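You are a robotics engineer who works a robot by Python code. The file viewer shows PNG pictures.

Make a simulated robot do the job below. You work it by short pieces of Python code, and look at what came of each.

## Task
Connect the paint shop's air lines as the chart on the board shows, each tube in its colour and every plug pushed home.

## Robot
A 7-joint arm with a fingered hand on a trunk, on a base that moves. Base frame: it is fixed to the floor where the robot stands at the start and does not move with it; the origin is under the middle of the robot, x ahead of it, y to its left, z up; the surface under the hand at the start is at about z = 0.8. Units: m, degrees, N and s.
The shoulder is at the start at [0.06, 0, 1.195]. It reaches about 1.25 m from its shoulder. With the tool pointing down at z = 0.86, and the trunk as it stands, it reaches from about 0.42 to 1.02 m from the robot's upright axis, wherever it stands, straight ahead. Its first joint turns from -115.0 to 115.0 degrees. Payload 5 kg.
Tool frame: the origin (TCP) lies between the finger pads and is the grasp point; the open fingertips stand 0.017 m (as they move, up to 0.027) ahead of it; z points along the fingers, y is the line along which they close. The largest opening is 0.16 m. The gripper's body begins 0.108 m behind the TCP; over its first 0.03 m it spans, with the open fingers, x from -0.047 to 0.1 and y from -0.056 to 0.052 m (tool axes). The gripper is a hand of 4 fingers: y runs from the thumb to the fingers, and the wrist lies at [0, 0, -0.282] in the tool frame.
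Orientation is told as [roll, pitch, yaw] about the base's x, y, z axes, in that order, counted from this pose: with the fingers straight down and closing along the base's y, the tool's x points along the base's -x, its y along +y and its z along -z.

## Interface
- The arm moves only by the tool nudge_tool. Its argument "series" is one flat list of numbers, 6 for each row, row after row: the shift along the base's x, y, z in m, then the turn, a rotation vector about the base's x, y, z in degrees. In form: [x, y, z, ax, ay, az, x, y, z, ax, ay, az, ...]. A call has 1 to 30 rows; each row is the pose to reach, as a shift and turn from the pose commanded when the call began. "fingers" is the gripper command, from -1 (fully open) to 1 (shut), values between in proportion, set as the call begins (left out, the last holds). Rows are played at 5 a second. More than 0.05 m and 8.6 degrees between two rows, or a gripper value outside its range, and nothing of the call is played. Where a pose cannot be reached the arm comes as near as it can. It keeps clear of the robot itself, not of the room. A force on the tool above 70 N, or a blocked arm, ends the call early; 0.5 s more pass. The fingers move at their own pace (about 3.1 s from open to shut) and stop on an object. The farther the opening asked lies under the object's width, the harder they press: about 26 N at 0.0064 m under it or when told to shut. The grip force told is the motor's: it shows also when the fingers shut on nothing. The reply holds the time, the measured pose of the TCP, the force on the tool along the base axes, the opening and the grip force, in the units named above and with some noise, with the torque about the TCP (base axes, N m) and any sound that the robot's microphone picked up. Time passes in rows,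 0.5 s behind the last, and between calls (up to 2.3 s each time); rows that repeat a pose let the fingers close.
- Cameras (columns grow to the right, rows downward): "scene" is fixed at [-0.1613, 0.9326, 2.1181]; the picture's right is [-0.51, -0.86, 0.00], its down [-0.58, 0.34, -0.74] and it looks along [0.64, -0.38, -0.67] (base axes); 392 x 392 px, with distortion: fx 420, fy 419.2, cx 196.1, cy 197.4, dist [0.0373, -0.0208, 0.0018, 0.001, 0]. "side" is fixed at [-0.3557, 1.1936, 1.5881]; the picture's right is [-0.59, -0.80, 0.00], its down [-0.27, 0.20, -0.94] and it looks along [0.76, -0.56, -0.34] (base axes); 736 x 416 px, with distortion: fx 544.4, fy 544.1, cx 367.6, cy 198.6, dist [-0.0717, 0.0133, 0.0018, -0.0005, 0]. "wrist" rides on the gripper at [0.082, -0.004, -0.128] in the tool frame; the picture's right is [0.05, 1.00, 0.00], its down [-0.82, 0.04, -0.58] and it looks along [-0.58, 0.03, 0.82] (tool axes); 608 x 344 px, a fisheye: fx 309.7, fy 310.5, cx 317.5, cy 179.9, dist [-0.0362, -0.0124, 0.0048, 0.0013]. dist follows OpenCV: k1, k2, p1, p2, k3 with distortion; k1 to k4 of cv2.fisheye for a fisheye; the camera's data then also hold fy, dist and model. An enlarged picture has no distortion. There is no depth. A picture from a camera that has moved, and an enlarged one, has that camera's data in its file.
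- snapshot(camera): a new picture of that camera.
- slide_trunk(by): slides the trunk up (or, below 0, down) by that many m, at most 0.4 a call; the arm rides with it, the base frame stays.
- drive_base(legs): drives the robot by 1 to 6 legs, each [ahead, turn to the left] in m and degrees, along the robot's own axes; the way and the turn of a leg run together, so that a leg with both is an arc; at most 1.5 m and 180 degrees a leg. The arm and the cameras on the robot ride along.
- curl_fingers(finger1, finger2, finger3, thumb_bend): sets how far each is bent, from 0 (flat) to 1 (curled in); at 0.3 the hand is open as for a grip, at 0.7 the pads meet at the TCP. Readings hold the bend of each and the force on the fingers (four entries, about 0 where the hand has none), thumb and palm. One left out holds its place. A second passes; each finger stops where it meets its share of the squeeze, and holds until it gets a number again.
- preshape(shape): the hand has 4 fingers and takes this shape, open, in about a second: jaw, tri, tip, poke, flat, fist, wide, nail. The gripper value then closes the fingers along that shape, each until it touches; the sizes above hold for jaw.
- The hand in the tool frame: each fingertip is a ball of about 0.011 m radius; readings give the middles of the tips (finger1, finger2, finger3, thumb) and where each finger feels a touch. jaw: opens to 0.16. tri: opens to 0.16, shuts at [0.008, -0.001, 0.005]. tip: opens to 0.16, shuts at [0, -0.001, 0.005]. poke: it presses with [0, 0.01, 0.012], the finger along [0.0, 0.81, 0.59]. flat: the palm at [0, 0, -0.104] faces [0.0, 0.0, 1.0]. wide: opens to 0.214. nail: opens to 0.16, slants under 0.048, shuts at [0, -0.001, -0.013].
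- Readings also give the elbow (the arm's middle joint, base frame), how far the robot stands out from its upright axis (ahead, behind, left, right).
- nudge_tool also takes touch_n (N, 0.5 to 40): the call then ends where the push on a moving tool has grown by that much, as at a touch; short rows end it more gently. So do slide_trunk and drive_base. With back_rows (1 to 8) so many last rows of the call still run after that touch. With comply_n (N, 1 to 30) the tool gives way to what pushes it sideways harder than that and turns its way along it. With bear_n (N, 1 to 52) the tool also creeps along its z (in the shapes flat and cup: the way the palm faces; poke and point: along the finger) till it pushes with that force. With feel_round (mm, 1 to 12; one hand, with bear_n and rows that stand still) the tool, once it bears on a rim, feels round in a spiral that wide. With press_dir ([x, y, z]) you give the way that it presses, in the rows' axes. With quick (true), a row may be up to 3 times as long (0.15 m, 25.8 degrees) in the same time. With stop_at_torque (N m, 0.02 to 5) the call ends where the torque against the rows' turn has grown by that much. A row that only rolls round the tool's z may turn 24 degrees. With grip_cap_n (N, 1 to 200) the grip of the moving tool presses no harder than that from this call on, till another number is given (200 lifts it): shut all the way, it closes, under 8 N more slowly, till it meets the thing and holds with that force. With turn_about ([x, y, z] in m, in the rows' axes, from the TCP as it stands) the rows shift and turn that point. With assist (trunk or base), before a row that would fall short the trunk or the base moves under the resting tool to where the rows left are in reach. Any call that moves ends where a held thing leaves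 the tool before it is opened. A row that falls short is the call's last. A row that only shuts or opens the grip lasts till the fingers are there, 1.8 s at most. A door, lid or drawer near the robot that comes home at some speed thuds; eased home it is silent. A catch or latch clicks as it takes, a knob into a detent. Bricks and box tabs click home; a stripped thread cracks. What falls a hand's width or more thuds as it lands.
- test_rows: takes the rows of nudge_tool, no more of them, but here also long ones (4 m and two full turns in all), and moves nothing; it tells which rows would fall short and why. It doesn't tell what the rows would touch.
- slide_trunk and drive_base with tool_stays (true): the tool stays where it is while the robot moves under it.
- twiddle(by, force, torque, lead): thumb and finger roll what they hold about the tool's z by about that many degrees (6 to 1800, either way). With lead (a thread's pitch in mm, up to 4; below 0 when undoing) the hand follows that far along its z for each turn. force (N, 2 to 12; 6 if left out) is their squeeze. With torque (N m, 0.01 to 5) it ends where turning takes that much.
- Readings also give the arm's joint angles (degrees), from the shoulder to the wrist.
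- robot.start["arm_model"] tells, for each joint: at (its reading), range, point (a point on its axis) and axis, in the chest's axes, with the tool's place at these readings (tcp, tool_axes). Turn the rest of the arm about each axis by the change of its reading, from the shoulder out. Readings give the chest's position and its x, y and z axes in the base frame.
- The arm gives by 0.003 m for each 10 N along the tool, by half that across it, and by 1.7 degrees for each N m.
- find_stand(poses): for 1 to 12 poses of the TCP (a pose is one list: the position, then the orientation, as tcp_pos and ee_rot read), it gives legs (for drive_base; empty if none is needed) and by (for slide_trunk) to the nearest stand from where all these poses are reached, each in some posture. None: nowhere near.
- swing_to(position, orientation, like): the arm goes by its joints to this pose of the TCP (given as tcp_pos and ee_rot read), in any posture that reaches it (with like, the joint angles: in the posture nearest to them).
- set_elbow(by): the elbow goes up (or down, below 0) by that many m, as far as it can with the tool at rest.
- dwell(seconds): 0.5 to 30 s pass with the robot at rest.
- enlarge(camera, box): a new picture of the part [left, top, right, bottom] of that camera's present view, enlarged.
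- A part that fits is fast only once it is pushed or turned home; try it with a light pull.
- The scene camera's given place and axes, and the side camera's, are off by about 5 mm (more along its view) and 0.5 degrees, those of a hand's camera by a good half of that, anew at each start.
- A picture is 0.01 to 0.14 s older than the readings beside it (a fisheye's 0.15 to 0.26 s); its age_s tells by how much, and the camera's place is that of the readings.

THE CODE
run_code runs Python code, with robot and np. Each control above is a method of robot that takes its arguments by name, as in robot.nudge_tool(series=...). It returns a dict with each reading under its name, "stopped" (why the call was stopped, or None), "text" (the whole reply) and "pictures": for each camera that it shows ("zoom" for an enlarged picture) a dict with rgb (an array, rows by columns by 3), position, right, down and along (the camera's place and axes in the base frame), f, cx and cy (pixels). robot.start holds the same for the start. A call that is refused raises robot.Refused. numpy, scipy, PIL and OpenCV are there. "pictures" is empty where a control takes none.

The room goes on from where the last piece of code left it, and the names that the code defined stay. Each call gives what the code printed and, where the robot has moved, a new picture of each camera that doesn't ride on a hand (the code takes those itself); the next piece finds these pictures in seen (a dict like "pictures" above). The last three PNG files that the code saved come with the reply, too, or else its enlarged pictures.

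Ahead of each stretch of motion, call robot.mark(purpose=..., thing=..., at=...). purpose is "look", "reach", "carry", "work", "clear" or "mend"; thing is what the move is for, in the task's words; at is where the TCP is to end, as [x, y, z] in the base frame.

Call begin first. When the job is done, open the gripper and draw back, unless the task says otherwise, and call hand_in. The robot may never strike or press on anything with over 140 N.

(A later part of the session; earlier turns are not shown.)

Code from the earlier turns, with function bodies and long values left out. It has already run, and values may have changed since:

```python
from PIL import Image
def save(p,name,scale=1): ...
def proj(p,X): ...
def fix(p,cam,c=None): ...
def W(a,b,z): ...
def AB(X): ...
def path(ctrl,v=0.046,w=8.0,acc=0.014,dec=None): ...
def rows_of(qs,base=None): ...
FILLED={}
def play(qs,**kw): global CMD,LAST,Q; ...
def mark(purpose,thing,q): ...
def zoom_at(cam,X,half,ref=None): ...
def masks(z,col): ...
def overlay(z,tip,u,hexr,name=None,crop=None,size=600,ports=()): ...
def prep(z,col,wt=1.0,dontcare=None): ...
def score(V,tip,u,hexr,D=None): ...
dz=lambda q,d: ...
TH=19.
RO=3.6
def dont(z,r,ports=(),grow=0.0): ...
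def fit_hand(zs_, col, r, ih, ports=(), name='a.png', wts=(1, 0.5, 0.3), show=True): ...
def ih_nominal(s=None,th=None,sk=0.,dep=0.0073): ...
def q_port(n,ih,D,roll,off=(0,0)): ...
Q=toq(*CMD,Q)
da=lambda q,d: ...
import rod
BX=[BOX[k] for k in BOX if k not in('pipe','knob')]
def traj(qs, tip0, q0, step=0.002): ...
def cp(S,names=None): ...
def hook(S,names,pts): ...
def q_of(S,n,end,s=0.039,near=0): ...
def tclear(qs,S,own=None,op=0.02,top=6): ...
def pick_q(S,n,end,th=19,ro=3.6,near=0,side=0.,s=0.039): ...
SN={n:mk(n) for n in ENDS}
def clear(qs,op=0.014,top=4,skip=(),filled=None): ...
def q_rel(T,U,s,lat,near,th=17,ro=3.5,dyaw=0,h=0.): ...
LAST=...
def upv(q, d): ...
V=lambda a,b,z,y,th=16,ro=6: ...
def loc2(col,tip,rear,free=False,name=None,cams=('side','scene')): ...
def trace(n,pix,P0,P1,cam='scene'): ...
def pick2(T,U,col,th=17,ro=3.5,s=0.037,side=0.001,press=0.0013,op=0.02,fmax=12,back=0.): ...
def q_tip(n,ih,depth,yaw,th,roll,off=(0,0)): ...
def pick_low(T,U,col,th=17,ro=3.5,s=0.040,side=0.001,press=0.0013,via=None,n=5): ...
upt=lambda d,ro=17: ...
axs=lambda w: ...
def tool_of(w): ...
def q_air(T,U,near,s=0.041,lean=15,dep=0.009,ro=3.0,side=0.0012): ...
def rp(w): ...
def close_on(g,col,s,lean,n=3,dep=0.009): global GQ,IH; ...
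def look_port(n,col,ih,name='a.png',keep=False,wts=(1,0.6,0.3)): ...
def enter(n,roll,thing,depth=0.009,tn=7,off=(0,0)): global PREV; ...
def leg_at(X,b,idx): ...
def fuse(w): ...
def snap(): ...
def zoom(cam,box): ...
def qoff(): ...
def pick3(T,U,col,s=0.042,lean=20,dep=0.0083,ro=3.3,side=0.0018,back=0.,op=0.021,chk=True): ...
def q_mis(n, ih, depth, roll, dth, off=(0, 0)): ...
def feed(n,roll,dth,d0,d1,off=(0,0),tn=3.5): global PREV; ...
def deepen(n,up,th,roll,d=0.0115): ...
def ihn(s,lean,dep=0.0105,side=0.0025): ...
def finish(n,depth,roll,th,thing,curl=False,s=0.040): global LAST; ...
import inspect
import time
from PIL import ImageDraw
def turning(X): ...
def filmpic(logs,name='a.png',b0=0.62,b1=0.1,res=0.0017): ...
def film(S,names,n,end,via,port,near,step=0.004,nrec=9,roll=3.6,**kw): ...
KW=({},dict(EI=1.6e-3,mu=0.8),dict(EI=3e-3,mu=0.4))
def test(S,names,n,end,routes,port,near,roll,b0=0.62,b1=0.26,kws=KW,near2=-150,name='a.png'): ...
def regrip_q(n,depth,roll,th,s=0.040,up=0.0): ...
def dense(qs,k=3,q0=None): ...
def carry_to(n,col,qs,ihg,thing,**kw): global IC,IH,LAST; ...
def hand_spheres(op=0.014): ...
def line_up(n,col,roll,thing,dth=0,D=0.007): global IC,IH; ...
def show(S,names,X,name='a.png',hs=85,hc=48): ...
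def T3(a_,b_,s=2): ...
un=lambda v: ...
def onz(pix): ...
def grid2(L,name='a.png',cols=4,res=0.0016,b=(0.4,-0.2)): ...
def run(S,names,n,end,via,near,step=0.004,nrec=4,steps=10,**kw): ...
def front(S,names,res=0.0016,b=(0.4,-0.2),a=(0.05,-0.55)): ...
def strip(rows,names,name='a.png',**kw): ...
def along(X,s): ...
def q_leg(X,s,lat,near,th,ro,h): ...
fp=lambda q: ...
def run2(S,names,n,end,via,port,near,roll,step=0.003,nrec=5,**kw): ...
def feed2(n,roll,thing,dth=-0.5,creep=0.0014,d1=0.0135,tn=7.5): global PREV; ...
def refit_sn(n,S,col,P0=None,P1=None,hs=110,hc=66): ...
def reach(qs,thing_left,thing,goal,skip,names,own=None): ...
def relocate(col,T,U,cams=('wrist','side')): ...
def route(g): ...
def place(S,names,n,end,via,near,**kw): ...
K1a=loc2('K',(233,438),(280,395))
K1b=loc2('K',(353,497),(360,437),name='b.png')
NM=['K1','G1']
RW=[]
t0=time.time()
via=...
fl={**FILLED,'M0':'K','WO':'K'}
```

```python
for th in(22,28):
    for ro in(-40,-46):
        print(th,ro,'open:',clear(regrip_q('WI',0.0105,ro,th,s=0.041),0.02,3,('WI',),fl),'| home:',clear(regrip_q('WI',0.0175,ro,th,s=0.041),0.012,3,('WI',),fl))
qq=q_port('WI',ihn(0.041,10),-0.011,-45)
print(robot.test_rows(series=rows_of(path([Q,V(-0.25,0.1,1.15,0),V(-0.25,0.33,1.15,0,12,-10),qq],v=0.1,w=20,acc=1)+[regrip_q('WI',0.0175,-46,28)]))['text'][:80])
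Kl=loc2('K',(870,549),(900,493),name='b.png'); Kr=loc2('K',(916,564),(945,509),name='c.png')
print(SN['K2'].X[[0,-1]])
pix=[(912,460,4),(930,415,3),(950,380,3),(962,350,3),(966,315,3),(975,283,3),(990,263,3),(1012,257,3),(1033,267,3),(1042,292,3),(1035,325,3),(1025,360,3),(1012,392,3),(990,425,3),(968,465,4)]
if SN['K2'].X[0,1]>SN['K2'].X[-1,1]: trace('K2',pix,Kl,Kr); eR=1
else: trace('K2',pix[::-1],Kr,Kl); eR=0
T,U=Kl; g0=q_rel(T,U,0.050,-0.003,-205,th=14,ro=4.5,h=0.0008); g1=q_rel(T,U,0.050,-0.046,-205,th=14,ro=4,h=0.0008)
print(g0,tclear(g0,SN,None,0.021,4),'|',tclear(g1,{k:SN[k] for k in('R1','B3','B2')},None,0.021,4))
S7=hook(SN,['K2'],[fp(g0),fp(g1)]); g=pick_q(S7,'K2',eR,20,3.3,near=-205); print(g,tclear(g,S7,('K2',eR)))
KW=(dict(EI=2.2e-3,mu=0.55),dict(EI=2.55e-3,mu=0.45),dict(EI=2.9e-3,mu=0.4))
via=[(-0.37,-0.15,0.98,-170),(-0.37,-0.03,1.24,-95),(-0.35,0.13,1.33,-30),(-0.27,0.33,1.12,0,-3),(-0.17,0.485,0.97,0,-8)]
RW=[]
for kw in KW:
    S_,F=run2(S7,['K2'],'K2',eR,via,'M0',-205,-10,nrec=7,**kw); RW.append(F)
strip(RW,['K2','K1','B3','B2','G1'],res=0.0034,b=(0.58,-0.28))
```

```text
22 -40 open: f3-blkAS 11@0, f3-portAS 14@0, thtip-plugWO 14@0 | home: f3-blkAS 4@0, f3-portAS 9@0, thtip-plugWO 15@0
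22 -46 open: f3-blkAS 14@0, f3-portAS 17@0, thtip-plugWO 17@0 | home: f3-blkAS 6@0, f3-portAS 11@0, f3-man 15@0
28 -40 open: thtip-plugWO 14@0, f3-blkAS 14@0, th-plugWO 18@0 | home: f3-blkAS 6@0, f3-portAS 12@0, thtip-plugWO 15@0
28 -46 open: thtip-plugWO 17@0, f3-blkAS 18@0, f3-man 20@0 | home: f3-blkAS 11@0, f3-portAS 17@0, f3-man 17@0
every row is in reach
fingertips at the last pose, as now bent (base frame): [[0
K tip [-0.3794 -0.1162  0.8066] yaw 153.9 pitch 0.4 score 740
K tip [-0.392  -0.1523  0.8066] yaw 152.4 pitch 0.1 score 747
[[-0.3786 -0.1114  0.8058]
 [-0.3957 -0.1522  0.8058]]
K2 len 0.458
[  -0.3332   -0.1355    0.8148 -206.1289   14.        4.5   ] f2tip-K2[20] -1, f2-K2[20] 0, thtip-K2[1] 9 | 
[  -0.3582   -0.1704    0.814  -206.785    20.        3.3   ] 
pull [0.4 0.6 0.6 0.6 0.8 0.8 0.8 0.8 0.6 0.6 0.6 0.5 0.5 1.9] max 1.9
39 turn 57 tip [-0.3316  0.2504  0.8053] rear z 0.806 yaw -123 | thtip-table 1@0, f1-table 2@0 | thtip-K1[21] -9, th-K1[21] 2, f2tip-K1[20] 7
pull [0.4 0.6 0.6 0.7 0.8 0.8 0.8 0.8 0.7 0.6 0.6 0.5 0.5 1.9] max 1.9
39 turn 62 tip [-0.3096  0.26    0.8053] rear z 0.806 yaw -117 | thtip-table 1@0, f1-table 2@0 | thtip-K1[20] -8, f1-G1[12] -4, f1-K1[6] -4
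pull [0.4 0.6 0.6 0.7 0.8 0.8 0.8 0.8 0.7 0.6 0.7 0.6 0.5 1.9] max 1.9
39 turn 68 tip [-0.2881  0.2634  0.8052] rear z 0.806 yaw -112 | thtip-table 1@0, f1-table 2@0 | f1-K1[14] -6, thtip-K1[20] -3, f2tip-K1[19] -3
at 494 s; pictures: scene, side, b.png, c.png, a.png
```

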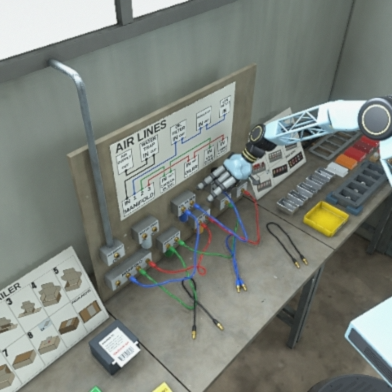

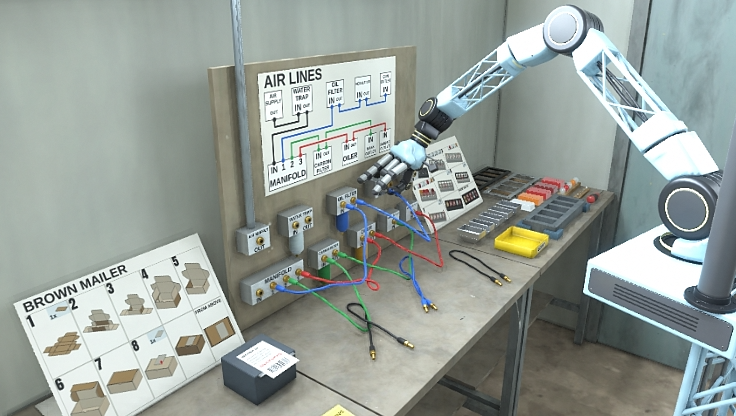

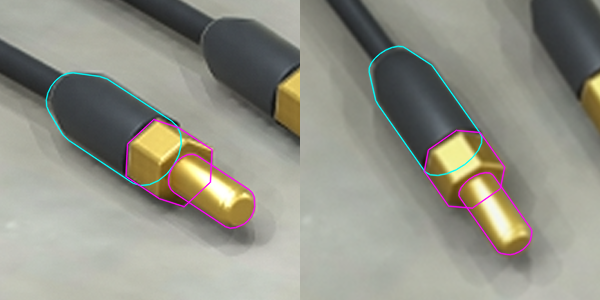

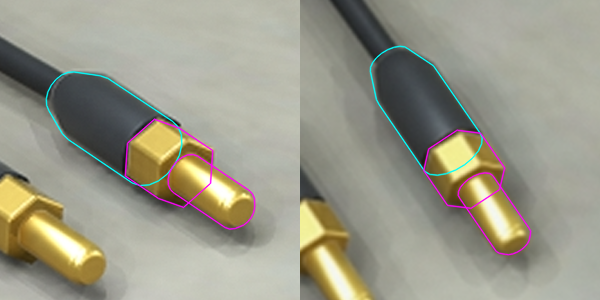

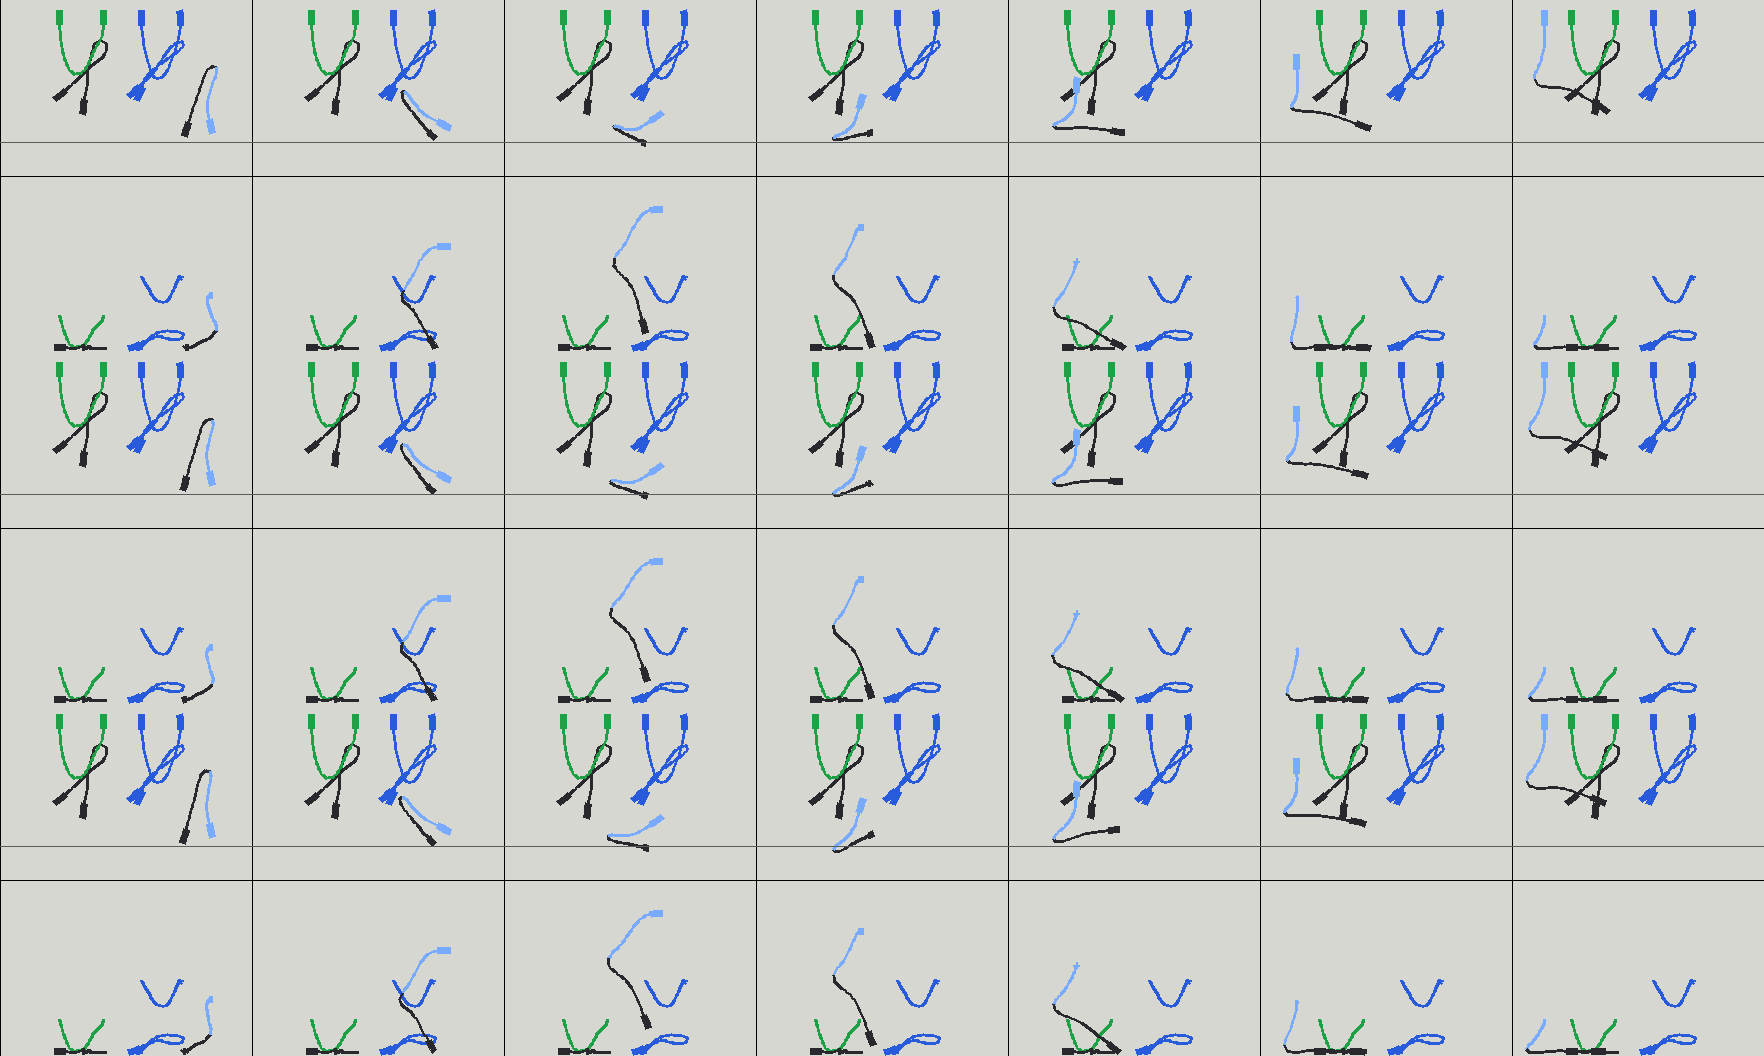

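```python
RW=[]
for via in([(-0.37,-0.14,0.98,-170),(-0.38,0.04,1.24,-95),(-0.38,0.25,1.33,-30),(-0.31,0.40,1.12,-5,-3),(-0.17,0.485,0.97,0,-8)],
           [(-0.37,-0.14,0.98,-170),(-0.37,0.08,1.24,-100),(-0.37,0.32,1.33,-40),(-0.31,0.44,1.12,-15,-3),(-0.17,0.49,0.97,0,-8)]):
    for kw in KW:
        S_,F=run2(S7,['K2'],'K2',eR,via,'M0',-205,-10,nrec=3,**kw); RW.append(F[-1])
strip([RW],['K2','K1','B3','G1'],res=0.002,b=(0.62,0.1))
```

```text
pull [0.4 0.6 0.6 0.7 0.8 0.8 0.8 0.8 0.8 0.6 0.6 0.5 0.6 2.6] max 2.6
39 turn 21 tip [-0.482   0.3197  0.7831] rear z 0.796 yaw -158 | f1-table 2@0, f2tip-table 4@0 | 
pull [0.4 0.6 0.6 0.7 0.8 0.8 0.8 0.8 0.7 0.6 0.6 0.5 0.5 1.9] max 1.9
39 turn 50 tip [-0.3533  0.303   0.8053] rear z 0.806 yaw -130 | thtip-table 1@0, f1-table 2@0 | f1-K1[17] -6, f2-K1[20] 1, f2tip-K1[20] 2
pull [0.4 0.6 0.6 0.7 0.8 0.8 0.8 0.8 0.8 0.6 0.6 0.6 0.5 1.9] max 1.9
39 turn 58 tip [-0.3223  0.293   0.8052] rear z 0.806 yaw -122 | thtip-table 1@0, f1-table 2@0 | f1-G1[12] -11, f1-K1[16] -7, f2tip-K1[20] 8
pull [0.4 0.6 0.6 0.7 0.7 0.8 0.8 0.8 0.7 0.6 0.6 0.5 0.5 2. ] max 2.0
37 turn 31 tip [-0.412   0.3603  0.8053] rear z 0.806 yaw -149 | thtip-table 1@0, f1-table 2@0 | f1-K1[20] -8
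pull [0.4 0.6 0.6 0.7 0.8 0.8 0.8 0.8 0.7 0.6 0.6 0.6 0.5 2. ] max 2.0
37 turn 42 tip [-0.3786  0.332   0.8053] rear z 0.806 yaw -138 | thtip-table 1@0, f1-table 2@0 | f1-K1[18] -6
pull [0.4 0.6 0.6 0.7 0.8 0.8 0.8 0.8 0.8 0.6 0.6 0.6 0.5 2. ] max 2.0
37 turn 53 tip [-0.3421  0.3094  0.8053] rear z 0.806 yaw -127 | thtip-table 1@0, f1-table 2@0 | f1-K1[16] -6, f1-G1[11] 1, f2-K1[20] 11
at 494 s; pictures: a.png
```

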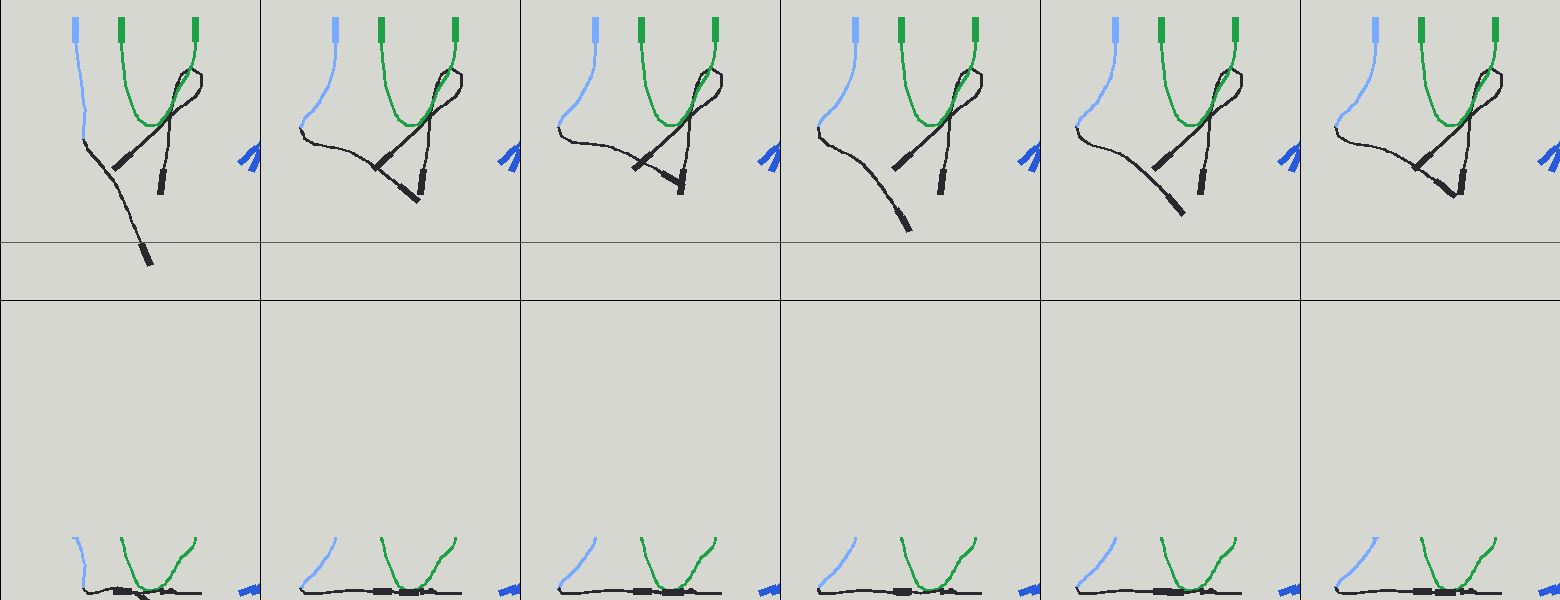

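```python
def run(S,names,n,end,via,near,step=0.004,nrec=4,steps=10,**kw):
    S=dict(S); sub=cp(S,names); q0,tip=q_of(sub,n,end,near=near)
    C=[q0,dz(q0,0.025)]+[np.r_[v[:4],TH+(v[5] if len(v)>5 else 0),v[4] if len(v)>4 else RO] for v in via]
    qs=path(C); tj=traj(qs,tip,q0,step); FL=[]
    log=rod.simulate(sub,move=(n,end,tj),steps=steps,boxes=BX,rec=max(1,len(tj)//nrec),FL=FL,**kw)
    S.update(sub); F=[{**{k:v.X for k,v in S.items()},**{k:X[i*22:(i+1)*22] for i,k in enumerate(sub)}} for X in log[1:nrec]]+[S]
    f=np.linalg.norm(FL,axis=1); PULL[:]=[np.round([np.median(c) for c in np.array_split(f,14)],1)]
    return S,F,len(qs)
PULL=[]
for lean in(4,8,12):
    for ro in(-8,-14,-20,-26): print(lean,ro,clear([q_port('M0',ihn(0.040,lean),D,ro) for D in(0.013,0,-0.011)],0.006,4,('M0',)))
RW=[]
for via in([(-0.37,-0.13,0.98,-170,3,5),(-0.37,0.11,1.23,-100,3,20),(-0.37,0.35,1.31,-42,3,22),(-0.31,0.46,1.12,-15,-3,8),(-0.17,0.49,0.97,0,-8)],):
    for kw in KW:
        S_,F=run2(S7,['K2'],'K2',eR,via,'M0',-205,-14,nrec=3,**kw); RW.append(F[-1])
strip([RW],['K2','K1','B3','G1'],res=0.002,b=(0.62,0.1))
```

```text
4 -8 body-portAS -12@2, body-blkAS -5@2, f1-parcel 3@0, th-plugM1 6@2
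4 -14 body-portAS -12@2, f1-parcel -6@0, body-blkAS -5@2, body-pipe 10@2
4 -20 f1-parcel -13@0, body-blkAS -5@2, body-portAS -3@2, f3-sign6 6@2
4 -26 f1-parcel -13@0, body-blkAS -5@2, f3-sign5 3@2, f3-sign6 3@2
8 -8 body-portAS -5@2, f1-parcel 1@0, body-blkAS 3@2, th-plugM1 6@2
8 -14 f1-parcel -8@0, body-portAS -6@2, body-blkAS 3@2, th-plugM1 10@2
8 -20 f1-parcel -11@0, body-portAS -1@2, body-blkAS 3@2, f3-sign6 7@2
8 -26 f1-parcel -13@0, f3-sign6 2@2, body-blkAS 3@2, f3-sign5 4@2
12 -8 f1-parcel -0@0, body-portAS 2@2, th-plugM1 6@2, thtip-plugM1 7@2
12 -14 f1-parcel -9@0, body-portAS 2@2, th-plugM1 10@2, body-blkAS 11@2
12 -20 f1-parcel -12@0, body-portAS 5@2, f3-sign6 8@2, f3-sign7 8@2
12 -26 f1-parcel -13@0, f3-sign6 2@2, f3-sign5 6@2, f3-sign7 7@2
36 turn 26 tip [-0.44    0.375   0.7997] rear z 0.805 yaw -154 | thtip-table 1@0, f1-table 2@0 | f1-K1[21] -10
36 turn 40 tip [-0.3858  0.3398  0.8053] rear z 0.806 yaw -140 | thtip-table 1@0, f1-table 2@0 | f1-K1[19] -6
36 turn 51 tip [-0.3498  0.3155  0.8053] rear z 0.806 yaw -129 | thtip-table 1@0, f1-table 2@0 | f1-K1[17] -5, f1-G1[11] 6, f2-K1[20] 12
at 494 s; pictures: a.png
```

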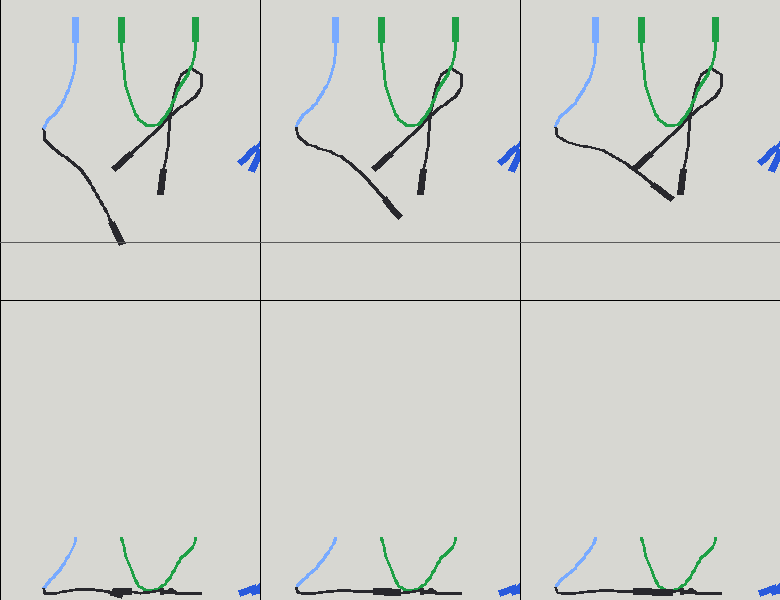

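```python
T,U=Kl; g0=q_rel(T,U,0.062,-0.005,-205,th=14,ro=4.5,h=0.0007); g1=q_rel(T,U,0.052,-0.046,-205,th=14,ro=3.5,h=0.0008)
print(tclear(g0,SN,None,0.021,4))
qs=path([Q,upv(Q,0.025),Q+[-0.07,-0.04,0.06,-15,-2,-8],V(-0.27,-0.16,1.08,-110,14,8),dz(g0,0.10)+[0,-0.005,0,12,0,0],dz(g0,0.02)],v=0.0485,w=8.4,acc=0.012,dec=0.007)
if reach(qs,'blue plug in the regulator inlet','black tube',g0,('RI',),('B2','B3','R1','G2')):
    w=snap(); z=zoom_at('wrist',W(*g0[:3]),100,w); fz=fix(z,'wrist'); im=Image.fromarray(z['rgb']); d=ImageDraw.Draw(im)
    d.line([tuple(proj(fz,W(*x))) for x in SN['K2'].X[:5]],fill=(255,0,255)); d.line([tuple(proj(fz,W(*x))) for x in SN['K2'].X[-5:]],fill=(255,0,255))
    im.save('a.png'); print(qoff())
```

```text
f2-K2[20] 4, f2tip-K2[20] 4
31 th-portRO 18@0, thtip-portRO 19@0, thtip-table 22@92, f2tip-table 25@92 | 
every row is in reach
fingertips at the last pose, as now be
t 496.1 stop: None | q [-0.0237 -0.0341  1.0507] [ 0.3 18.3 30. ] | F(a,b,z) [-0.1 -0.4 -0.2] | op 0.0215 grip 0.0 | J [5.2, 44.2, 15.5, 86.3, 32.9, 41.7, -119.8]
    mean force: [0.0, -0.23, -0.69]
    joints allow a turn about the tool's z of: [310.0, -110.0]
[0.0, 0.0, 0.0, 0.1, 0.0, 0.1]
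t 499.8 stop: None | q [-0.2492 -0.1396  1.0488] [-111.5   14.4    9.9] | F(a,b,z) [-0.4  0.  -0.1] | op 0.0214 grip 0.1 | J [-52.2, 36.2, -52.1, 114.1, 19.4, 36.6, -0.7]
    joints allow a turn about the tool's z of: [210.0, -230.0]
t 503.2 stop: None | q [-0.3227 -0.1401  0.8349] [-205.8   14.2    4.7] | F(a,b,z) [0.  0.  0.7] | op 0.0214 grip 0.0 | J [-41.9, 62.7, -50.4, 110.4, 55.5, 55.1, 59.4]
    joints allow a turn about the tool's z of: [120.0, -330.0]
[ 0.0004 -0.0006  0.      0.      0.      0.    ]
at 503 s; pictures: scene, side, a.png
```

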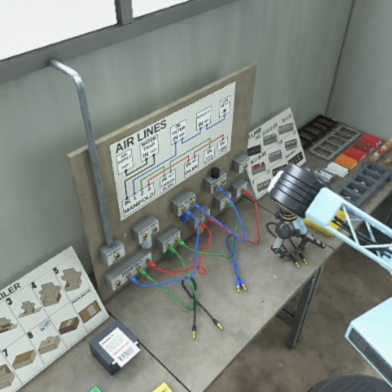

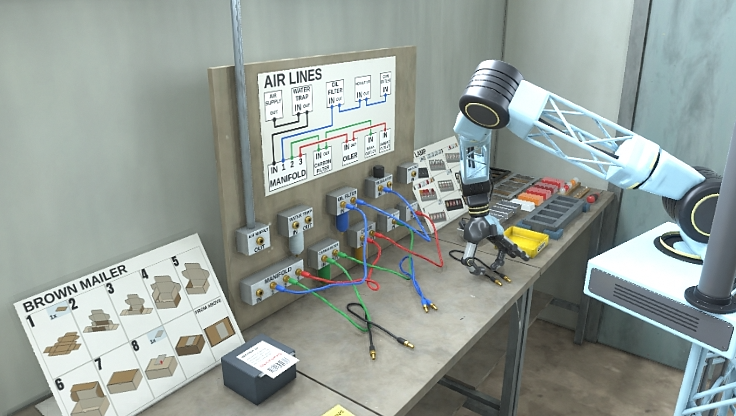

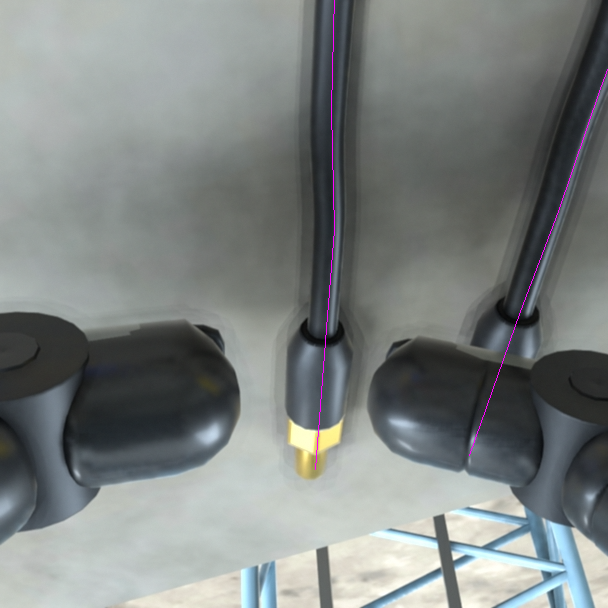

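```python
print('elbow',AB(np.array(LAST['elbow'])))
hov=dz(q_air(*Kr,-205,s=0.042,lean=24,dep=0.0083,ro=4.5,side=0.0018),0.027)
q2=path([Q,dz(g0,0.003),g0,g0+(g1-g0)*0.15,g1],v=0.011,acc=0.006,dec=0.005)
q3=path([g1,dz(g1+(g0-g1)*0.03,0.02),dz(g1+(hov-g1)*0.15,0.03),dz(hov,0.004),hov],v=0.025,w=6,acc=0.01,dec=0.008)
mark('work','black tube, to part its two plugs',g1)
r=play(q2); print(r['finger forces'])
if not r['stopped']:
    mark('reach','black plug',dz(hov,-0.027)); r=play(q3)
    T,U,H=relocate('K',*Kr)
    save(zoom_at('side',W(-0.33,-0.14,0.81),60),'b.png')
```

```text
elbow [-0.4267  0.1513  1.4016]
t 505.2 stop: None | q [-0.312  -0.0964  0.8152] [-206.1   13.9    4.1] | F(a,b,z) [ 0.2  0.  -0.2] | op 0.0213 grip 0.0 | J [-44.3, 63.9, -48.3, 109.7, 58.0, 54.3, 62.0]
    joints allow a turn about the tool's z of: [120.0, -330.0]
[0.0, 0.1, 0.0, 0.0, 0.2, 0.0]
t 507.1 stop: None | q [-0.3571 -0.1725  0.841 ] [-207.5   24.     4.7] | F(a,b,z) [-0.5  0.6  0.2] | op 0.0203 grip 0.0 | J [-36.5, 65.2, -51.0, 107.3, 50.1, 64.6, 59.7]
    joints allow a turn about the tool's z of: [120.0, -320.0]
K tip [-0.4001 -0.1517  0.8068] yaw 154.9 pitch 0.5 score 709
at 507 s; pictures: scene, side, a.png, b.png
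```

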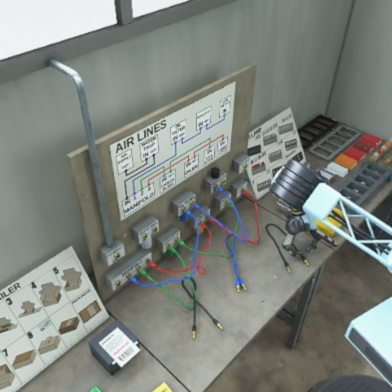

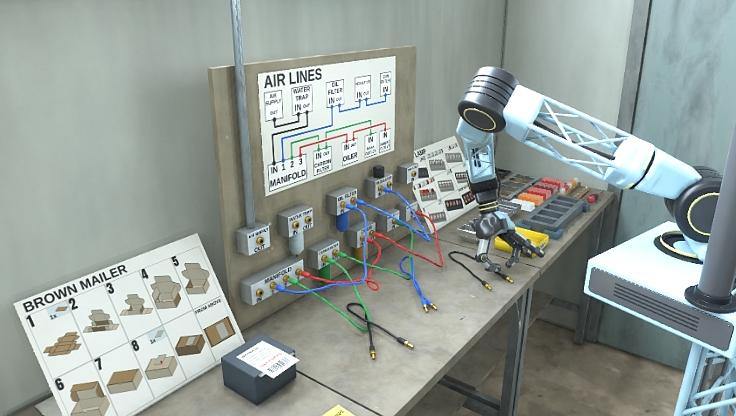

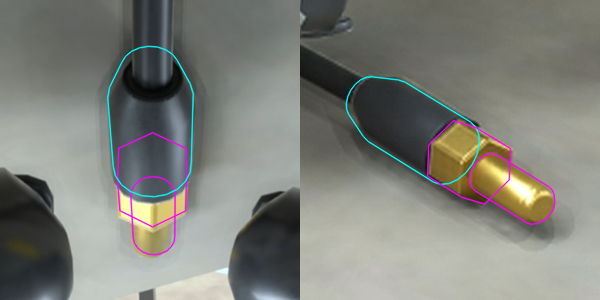

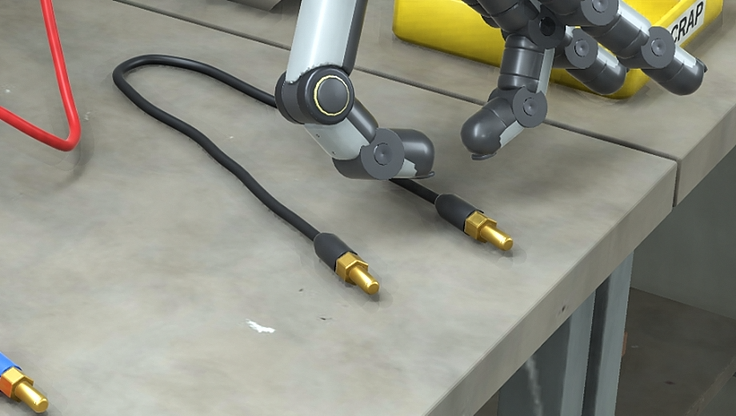

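```python
Kr=(T,U); ihg=ihn(0.041,14); pre=q_port('M0',ihg,0.012,-4.5); print(pre)
def route(g,v=0.0492,w=8.4): return path([g,dz(g,0.03),V(-0.37,-0.13,0.98,-170,28,4),V(-0.37,0.11,1.23,-100,38,3),V(-0.365,0.35,1.31,-42,38,3),V(-0.305,0.46,1.12,-15,24,0),V(-0.17,0.485,0.985,0,15,0),da(dz(pre,0.012),-0.04)+[0,0,0,0,0,3],pre],v=v,w=w,acc=0.02,dec=0.012)
g=q_air(T,U,-205,s=0.042,lean=24,dep=0.0083,ro=4.5,side=0.0018); qs=route(g)
print(len(qs),len(route(g,0.058,10)),clear(dense(qs[1:],q0=qs[0]),0.006,5))
q30=route(g,0.07,12); print(robot.test_rows(series=rows_of(q30+[q_port('M0',ihg,-0.011,-4.5),regrip_q('M0',0.0175,-20,20)]))['text'][:300])
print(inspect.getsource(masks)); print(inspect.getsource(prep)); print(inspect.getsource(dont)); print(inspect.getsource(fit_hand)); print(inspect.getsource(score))
```

```text
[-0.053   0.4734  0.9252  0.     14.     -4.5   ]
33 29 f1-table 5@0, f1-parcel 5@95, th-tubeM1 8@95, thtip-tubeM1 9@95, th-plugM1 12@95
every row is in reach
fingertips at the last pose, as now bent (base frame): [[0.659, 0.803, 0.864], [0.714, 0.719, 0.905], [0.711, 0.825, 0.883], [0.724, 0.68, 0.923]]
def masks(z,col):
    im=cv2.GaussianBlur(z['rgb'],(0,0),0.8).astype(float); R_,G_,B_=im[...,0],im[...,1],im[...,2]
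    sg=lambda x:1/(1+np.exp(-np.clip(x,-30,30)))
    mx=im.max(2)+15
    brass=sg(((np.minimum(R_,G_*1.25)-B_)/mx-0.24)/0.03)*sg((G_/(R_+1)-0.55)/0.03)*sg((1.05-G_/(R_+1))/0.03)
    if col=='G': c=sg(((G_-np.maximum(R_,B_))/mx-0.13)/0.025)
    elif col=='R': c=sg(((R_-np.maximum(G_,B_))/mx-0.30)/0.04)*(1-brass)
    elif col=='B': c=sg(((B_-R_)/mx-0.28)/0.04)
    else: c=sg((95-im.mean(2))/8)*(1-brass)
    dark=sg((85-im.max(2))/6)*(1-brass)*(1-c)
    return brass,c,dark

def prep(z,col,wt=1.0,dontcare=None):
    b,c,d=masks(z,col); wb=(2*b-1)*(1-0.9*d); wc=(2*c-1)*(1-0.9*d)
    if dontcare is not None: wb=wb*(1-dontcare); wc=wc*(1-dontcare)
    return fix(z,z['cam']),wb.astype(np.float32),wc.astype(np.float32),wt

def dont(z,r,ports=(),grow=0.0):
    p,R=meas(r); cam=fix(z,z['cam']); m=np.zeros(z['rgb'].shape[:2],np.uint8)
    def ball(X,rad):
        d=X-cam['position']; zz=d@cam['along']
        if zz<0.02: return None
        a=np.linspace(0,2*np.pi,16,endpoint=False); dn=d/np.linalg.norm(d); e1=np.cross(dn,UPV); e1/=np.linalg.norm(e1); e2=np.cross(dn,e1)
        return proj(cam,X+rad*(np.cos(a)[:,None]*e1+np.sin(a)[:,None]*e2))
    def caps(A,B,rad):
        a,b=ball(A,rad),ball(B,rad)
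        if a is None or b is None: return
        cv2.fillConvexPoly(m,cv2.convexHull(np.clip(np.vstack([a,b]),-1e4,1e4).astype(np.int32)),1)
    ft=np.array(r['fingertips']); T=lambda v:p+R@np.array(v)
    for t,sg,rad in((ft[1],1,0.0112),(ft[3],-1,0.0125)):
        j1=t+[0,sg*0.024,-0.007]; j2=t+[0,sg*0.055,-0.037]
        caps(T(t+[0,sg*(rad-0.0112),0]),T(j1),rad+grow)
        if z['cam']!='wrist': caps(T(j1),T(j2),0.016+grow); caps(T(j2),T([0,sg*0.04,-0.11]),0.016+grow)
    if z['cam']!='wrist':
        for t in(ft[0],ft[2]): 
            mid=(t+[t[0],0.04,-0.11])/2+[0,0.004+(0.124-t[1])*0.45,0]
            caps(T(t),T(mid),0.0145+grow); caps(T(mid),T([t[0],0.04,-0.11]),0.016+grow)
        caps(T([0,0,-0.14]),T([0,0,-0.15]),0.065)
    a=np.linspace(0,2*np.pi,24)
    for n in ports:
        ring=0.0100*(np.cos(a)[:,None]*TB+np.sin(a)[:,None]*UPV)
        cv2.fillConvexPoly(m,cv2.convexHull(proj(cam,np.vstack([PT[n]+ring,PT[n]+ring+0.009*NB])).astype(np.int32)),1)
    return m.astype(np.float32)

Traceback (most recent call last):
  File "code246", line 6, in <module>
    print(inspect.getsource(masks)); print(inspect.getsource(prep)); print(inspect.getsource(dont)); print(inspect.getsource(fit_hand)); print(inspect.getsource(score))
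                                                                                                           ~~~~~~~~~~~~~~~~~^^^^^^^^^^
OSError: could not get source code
at 507 s; pictures: scene, side
```

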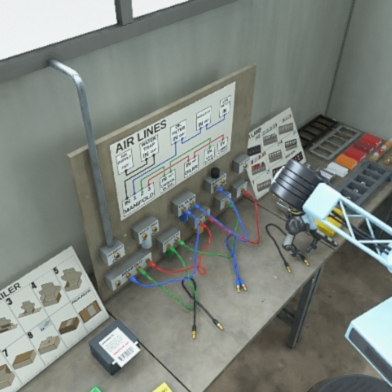

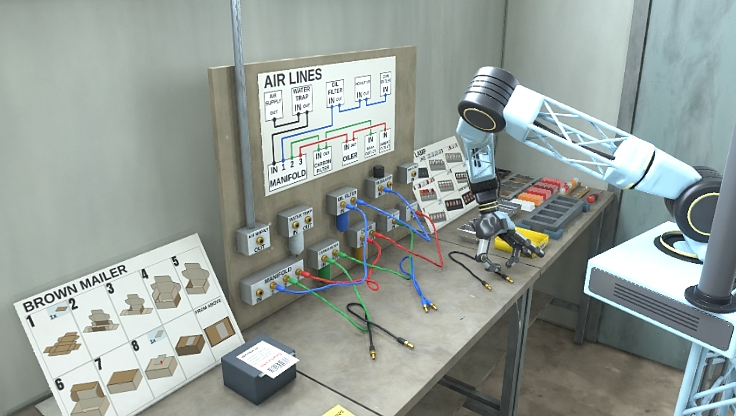

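```python
r=pick3(T,U,'K',s=0.042,lean=24,dep=0.0083,ro=4.8)
```

```text
grasp [  -0.3619   -0.1713    0.8149 -205.0875   24.4561    4.8   ] thtip-table 2@6, f1-table 2@6, th-table 5@6, f2tip-table 5@6
t 508.8 stop: None | q [-0.3622 -0.1708  0.8159] [-205.    24.5    5.1] | F(a,b,z) [0.5 0.1 1.5] | op 0.0208 grip 0.1 | J [-36.1, 67.0, -49.1, 107.0, 50.4, 62.5, 58.3]
    touch: [-, -, -, [0.0088, -0.0244, -0.0019]]
    joints allow a turn about the tool's z of: [130.0, -320.0]
[0.1, 0.0, 0.0, 0.1, 0.8, 0.1]
t 510.8 stop: None | q [-0.362  -0.1715  0.8156] [-205.    24.3    5.7] | F(a,b,z) [-0.6 -2.5  4.2] | op 0.0036 grip 26.2 | J [-36.5, 67.1, -49.5, 107.1, 50.2, 62.3, 58.7]
    mean force: [0.24, -0.58, 1.36]
    touch: [[0.0338, 0.1144, 0.0022], [-0.0043, 0.0048, -0.0033], -, [-0.0024, -0.0088, -0.0034]]
    joints allow a turn about the tool's z of: [130.0, -320.0]
[4.0, 20.9, 0.1, 0.0, 20.4, 0.0] [-0.0004, 0.0125, -0.0111] [-0.0006, -0.0171, -0.0138]
in hand: s 19.3 depth 9.7 side 12.9 | lean 11.0 skew 21.8 | score 438 [-24.3  -5.6  -4.2 -23.3  11.2 236.7]
at 511 s; pictures: scene, side, a.png
```

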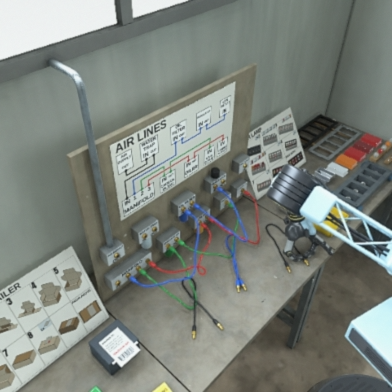

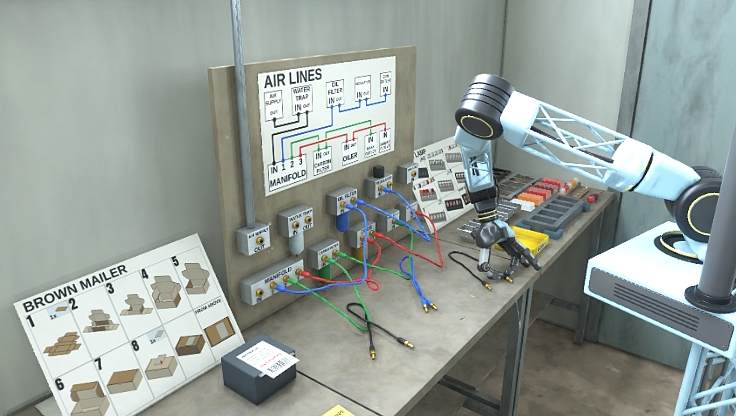

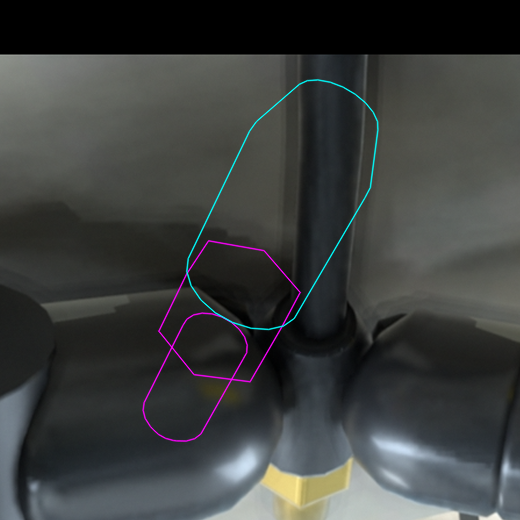

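```python
prep0=prep
def prep(z,col,wt=1.0,dontcare=None):
    cam,wb,wc,wt=prep0(z,col,wt,dontcare)
    if col=='K' and (dontcare is not None or z['cam']=='wrist'): wc=np.minimum(wc,0)*0.7
    return cam,wb,wc,wt
ov0=overlay
def overlay(z,*a,**k):
    z=dict(z); z['rgb']=(255*(z['rgb']/255.)**0.62).astype(np.uint8); return ov0(z,*a,**k)
w=snap(); zw=zoom_at('wrist',W(*Q[:3]),80,w); zsd=zoom_at('side',W(*Q[:3]),34)
IH,_=fit_hand([zw],'K',rp(w),ih_nominal(0.042,22,dep=0.009),name='a.png')
IH2,_=fit_hand([zw,zsd],'K',rp(w),ihn(0.042,22),name='b.png')
```

```text
in hand: s 53.7 depth 9.7 side 2.5 | lean 28.8 skew 1.6 | score 23 [10.4 -2.9 -2.5 -1.6 -6.8 32.5]
in hand: s 42.9 depth 7.7 side 2.3 | lean 23.5 skew 0.6 | score 114 [ 0.7  0.2  2.7 -0.6 -1.5 39.9]
at 511 s; pictures: a.png, b.png
```

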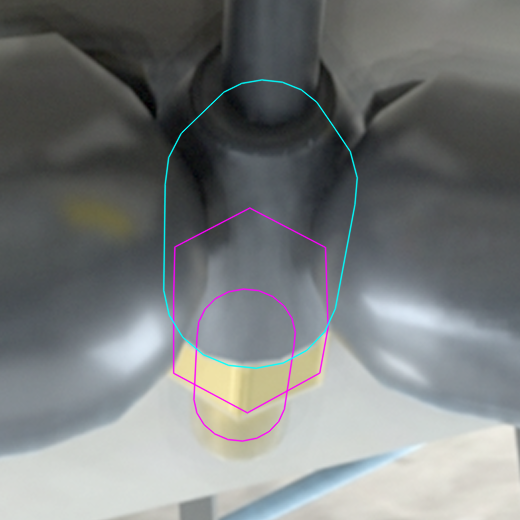

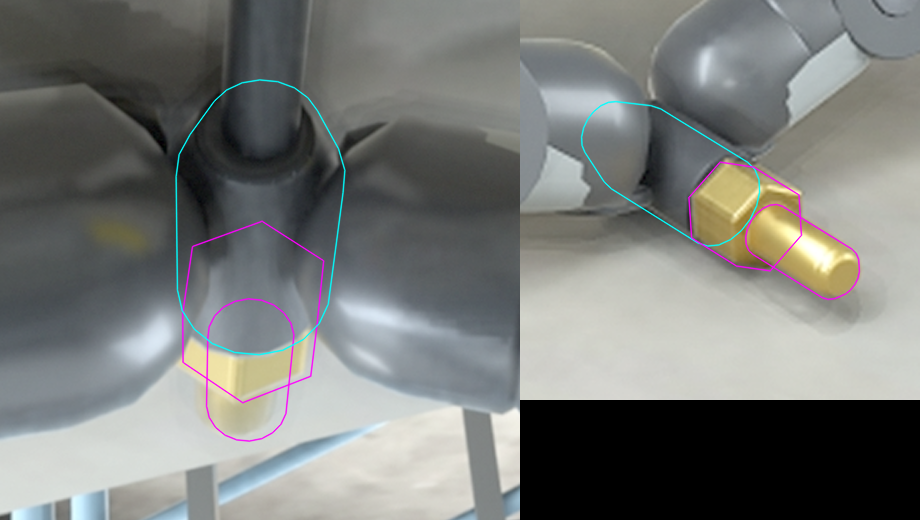

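```python
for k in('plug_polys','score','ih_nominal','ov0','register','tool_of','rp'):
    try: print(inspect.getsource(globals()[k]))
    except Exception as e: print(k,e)
import dis
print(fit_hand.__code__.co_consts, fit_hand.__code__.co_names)
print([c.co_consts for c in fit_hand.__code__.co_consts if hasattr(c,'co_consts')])
im=(255*(zw['rgb']/255.)**0.55).astype(np.uint8); Image.fromarray(im).save('a.png')
```

```text
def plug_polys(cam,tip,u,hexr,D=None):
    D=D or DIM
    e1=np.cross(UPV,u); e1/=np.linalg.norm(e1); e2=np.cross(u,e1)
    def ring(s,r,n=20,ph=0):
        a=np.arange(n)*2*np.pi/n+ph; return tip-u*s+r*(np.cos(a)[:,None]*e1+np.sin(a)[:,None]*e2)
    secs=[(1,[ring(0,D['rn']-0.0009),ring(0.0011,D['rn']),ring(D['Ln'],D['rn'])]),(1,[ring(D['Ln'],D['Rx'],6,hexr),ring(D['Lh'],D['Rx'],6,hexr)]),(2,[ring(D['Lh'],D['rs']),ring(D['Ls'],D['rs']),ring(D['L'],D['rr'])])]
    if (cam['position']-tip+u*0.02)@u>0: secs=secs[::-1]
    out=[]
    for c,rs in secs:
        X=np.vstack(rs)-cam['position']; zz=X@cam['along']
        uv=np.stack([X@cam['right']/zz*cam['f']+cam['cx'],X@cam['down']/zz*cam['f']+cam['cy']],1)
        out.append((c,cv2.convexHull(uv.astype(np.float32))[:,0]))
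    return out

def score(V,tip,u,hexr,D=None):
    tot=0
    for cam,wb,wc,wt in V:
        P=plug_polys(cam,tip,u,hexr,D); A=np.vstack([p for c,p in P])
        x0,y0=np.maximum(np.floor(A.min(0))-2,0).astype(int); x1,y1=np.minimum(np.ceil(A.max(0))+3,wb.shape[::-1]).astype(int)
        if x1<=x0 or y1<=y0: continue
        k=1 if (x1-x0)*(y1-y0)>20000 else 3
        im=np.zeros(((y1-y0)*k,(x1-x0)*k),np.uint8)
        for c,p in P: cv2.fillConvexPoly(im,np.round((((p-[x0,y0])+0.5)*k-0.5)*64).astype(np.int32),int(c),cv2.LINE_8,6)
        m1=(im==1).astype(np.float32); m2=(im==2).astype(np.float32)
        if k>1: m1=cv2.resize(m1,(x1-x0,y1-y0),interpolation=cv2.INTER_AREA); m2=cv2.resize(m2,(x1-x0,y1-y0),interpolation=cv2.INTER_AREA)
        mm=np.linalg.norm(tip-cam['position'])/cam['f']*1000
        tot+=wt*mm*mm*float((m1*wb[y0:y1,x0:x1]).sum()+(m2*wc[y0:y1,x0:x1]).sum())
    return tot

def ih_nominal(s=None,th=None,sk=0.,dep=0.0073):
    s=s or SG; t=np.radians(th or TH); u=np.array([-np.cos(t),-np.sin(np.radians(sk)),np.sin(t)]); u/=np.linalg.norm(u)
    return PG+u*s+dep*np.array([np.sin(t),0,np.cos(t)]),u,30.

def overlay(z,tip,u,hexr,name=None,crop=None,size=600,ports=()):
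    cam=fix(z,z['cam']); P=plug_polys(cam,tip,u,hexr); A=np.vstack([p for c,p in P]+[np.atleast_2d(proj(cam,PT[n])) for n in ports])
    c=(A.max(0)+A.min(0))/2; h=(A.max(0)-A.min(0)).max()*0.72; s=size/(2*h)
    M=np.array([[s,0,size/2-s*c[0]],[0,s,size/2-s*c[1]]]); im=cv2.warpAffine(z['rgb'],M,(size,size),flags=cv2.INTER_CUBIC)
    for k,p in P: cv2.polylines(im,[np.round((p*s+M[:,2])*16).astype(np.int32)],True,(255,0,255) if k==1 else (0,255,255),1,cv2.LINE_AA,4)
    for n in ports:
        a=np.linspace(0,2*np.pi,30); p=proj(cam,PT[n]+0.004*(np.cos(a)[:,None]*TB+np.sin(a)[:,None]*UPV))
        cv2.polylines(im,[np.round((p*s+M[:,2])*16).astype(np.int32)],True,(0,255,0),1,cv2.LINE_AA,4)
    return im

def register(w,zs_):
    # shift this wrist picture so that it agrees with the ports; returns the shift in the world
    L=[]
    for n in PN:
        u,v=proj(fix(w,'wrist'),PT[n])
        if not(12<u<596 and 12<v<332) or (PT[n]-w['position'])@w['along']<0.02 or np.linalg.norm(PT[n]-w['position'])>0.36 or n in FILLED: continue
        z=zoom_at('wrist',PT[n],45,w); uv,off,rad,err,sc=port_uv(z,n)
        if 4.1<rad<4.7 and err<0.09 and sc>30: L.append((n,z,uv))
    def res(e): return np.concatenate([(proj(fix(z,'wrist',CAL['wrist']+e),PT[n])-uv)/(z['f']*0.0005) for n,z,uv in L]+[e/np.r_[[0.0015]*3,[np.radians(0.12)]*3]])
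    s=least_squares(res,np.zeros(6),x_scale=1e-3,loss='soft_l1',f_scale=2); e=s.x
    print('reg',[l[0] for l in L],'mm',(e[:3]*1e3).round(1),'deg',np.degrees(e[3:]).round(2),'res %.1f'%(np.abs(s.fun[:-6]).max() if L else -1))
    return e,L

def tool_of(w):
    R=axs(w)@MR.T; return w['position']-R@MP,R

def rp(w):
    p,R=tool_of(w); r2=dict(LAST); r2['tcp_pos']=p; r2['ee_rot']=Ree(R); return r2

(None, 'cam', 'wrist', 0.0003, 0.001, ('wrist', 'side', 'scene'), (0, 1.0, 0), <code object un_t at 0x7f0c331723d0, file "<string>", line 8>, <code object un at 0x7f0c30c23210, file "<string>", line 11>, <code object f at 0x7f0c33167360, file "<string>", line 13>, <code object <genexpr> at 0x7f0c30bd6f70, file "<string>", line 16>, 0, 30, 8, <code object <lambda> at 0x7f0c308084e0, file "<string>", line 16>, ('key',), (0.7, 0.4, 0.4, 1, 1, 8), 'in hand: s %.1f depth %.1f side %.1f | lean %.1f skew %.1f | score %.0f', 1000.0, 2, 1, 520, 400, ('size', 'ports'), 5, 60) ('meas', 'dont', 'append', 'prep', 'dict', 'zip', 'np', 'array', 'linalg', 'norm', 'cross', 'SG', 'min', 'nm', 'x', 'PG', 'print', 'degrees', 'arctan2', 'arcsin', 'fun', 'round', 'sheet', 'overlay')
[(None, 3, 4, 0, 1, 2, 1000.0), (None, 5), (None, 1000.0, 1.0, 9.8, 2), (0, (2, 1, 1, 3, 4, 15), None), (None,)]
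at 511 s; pictures: a.png
```

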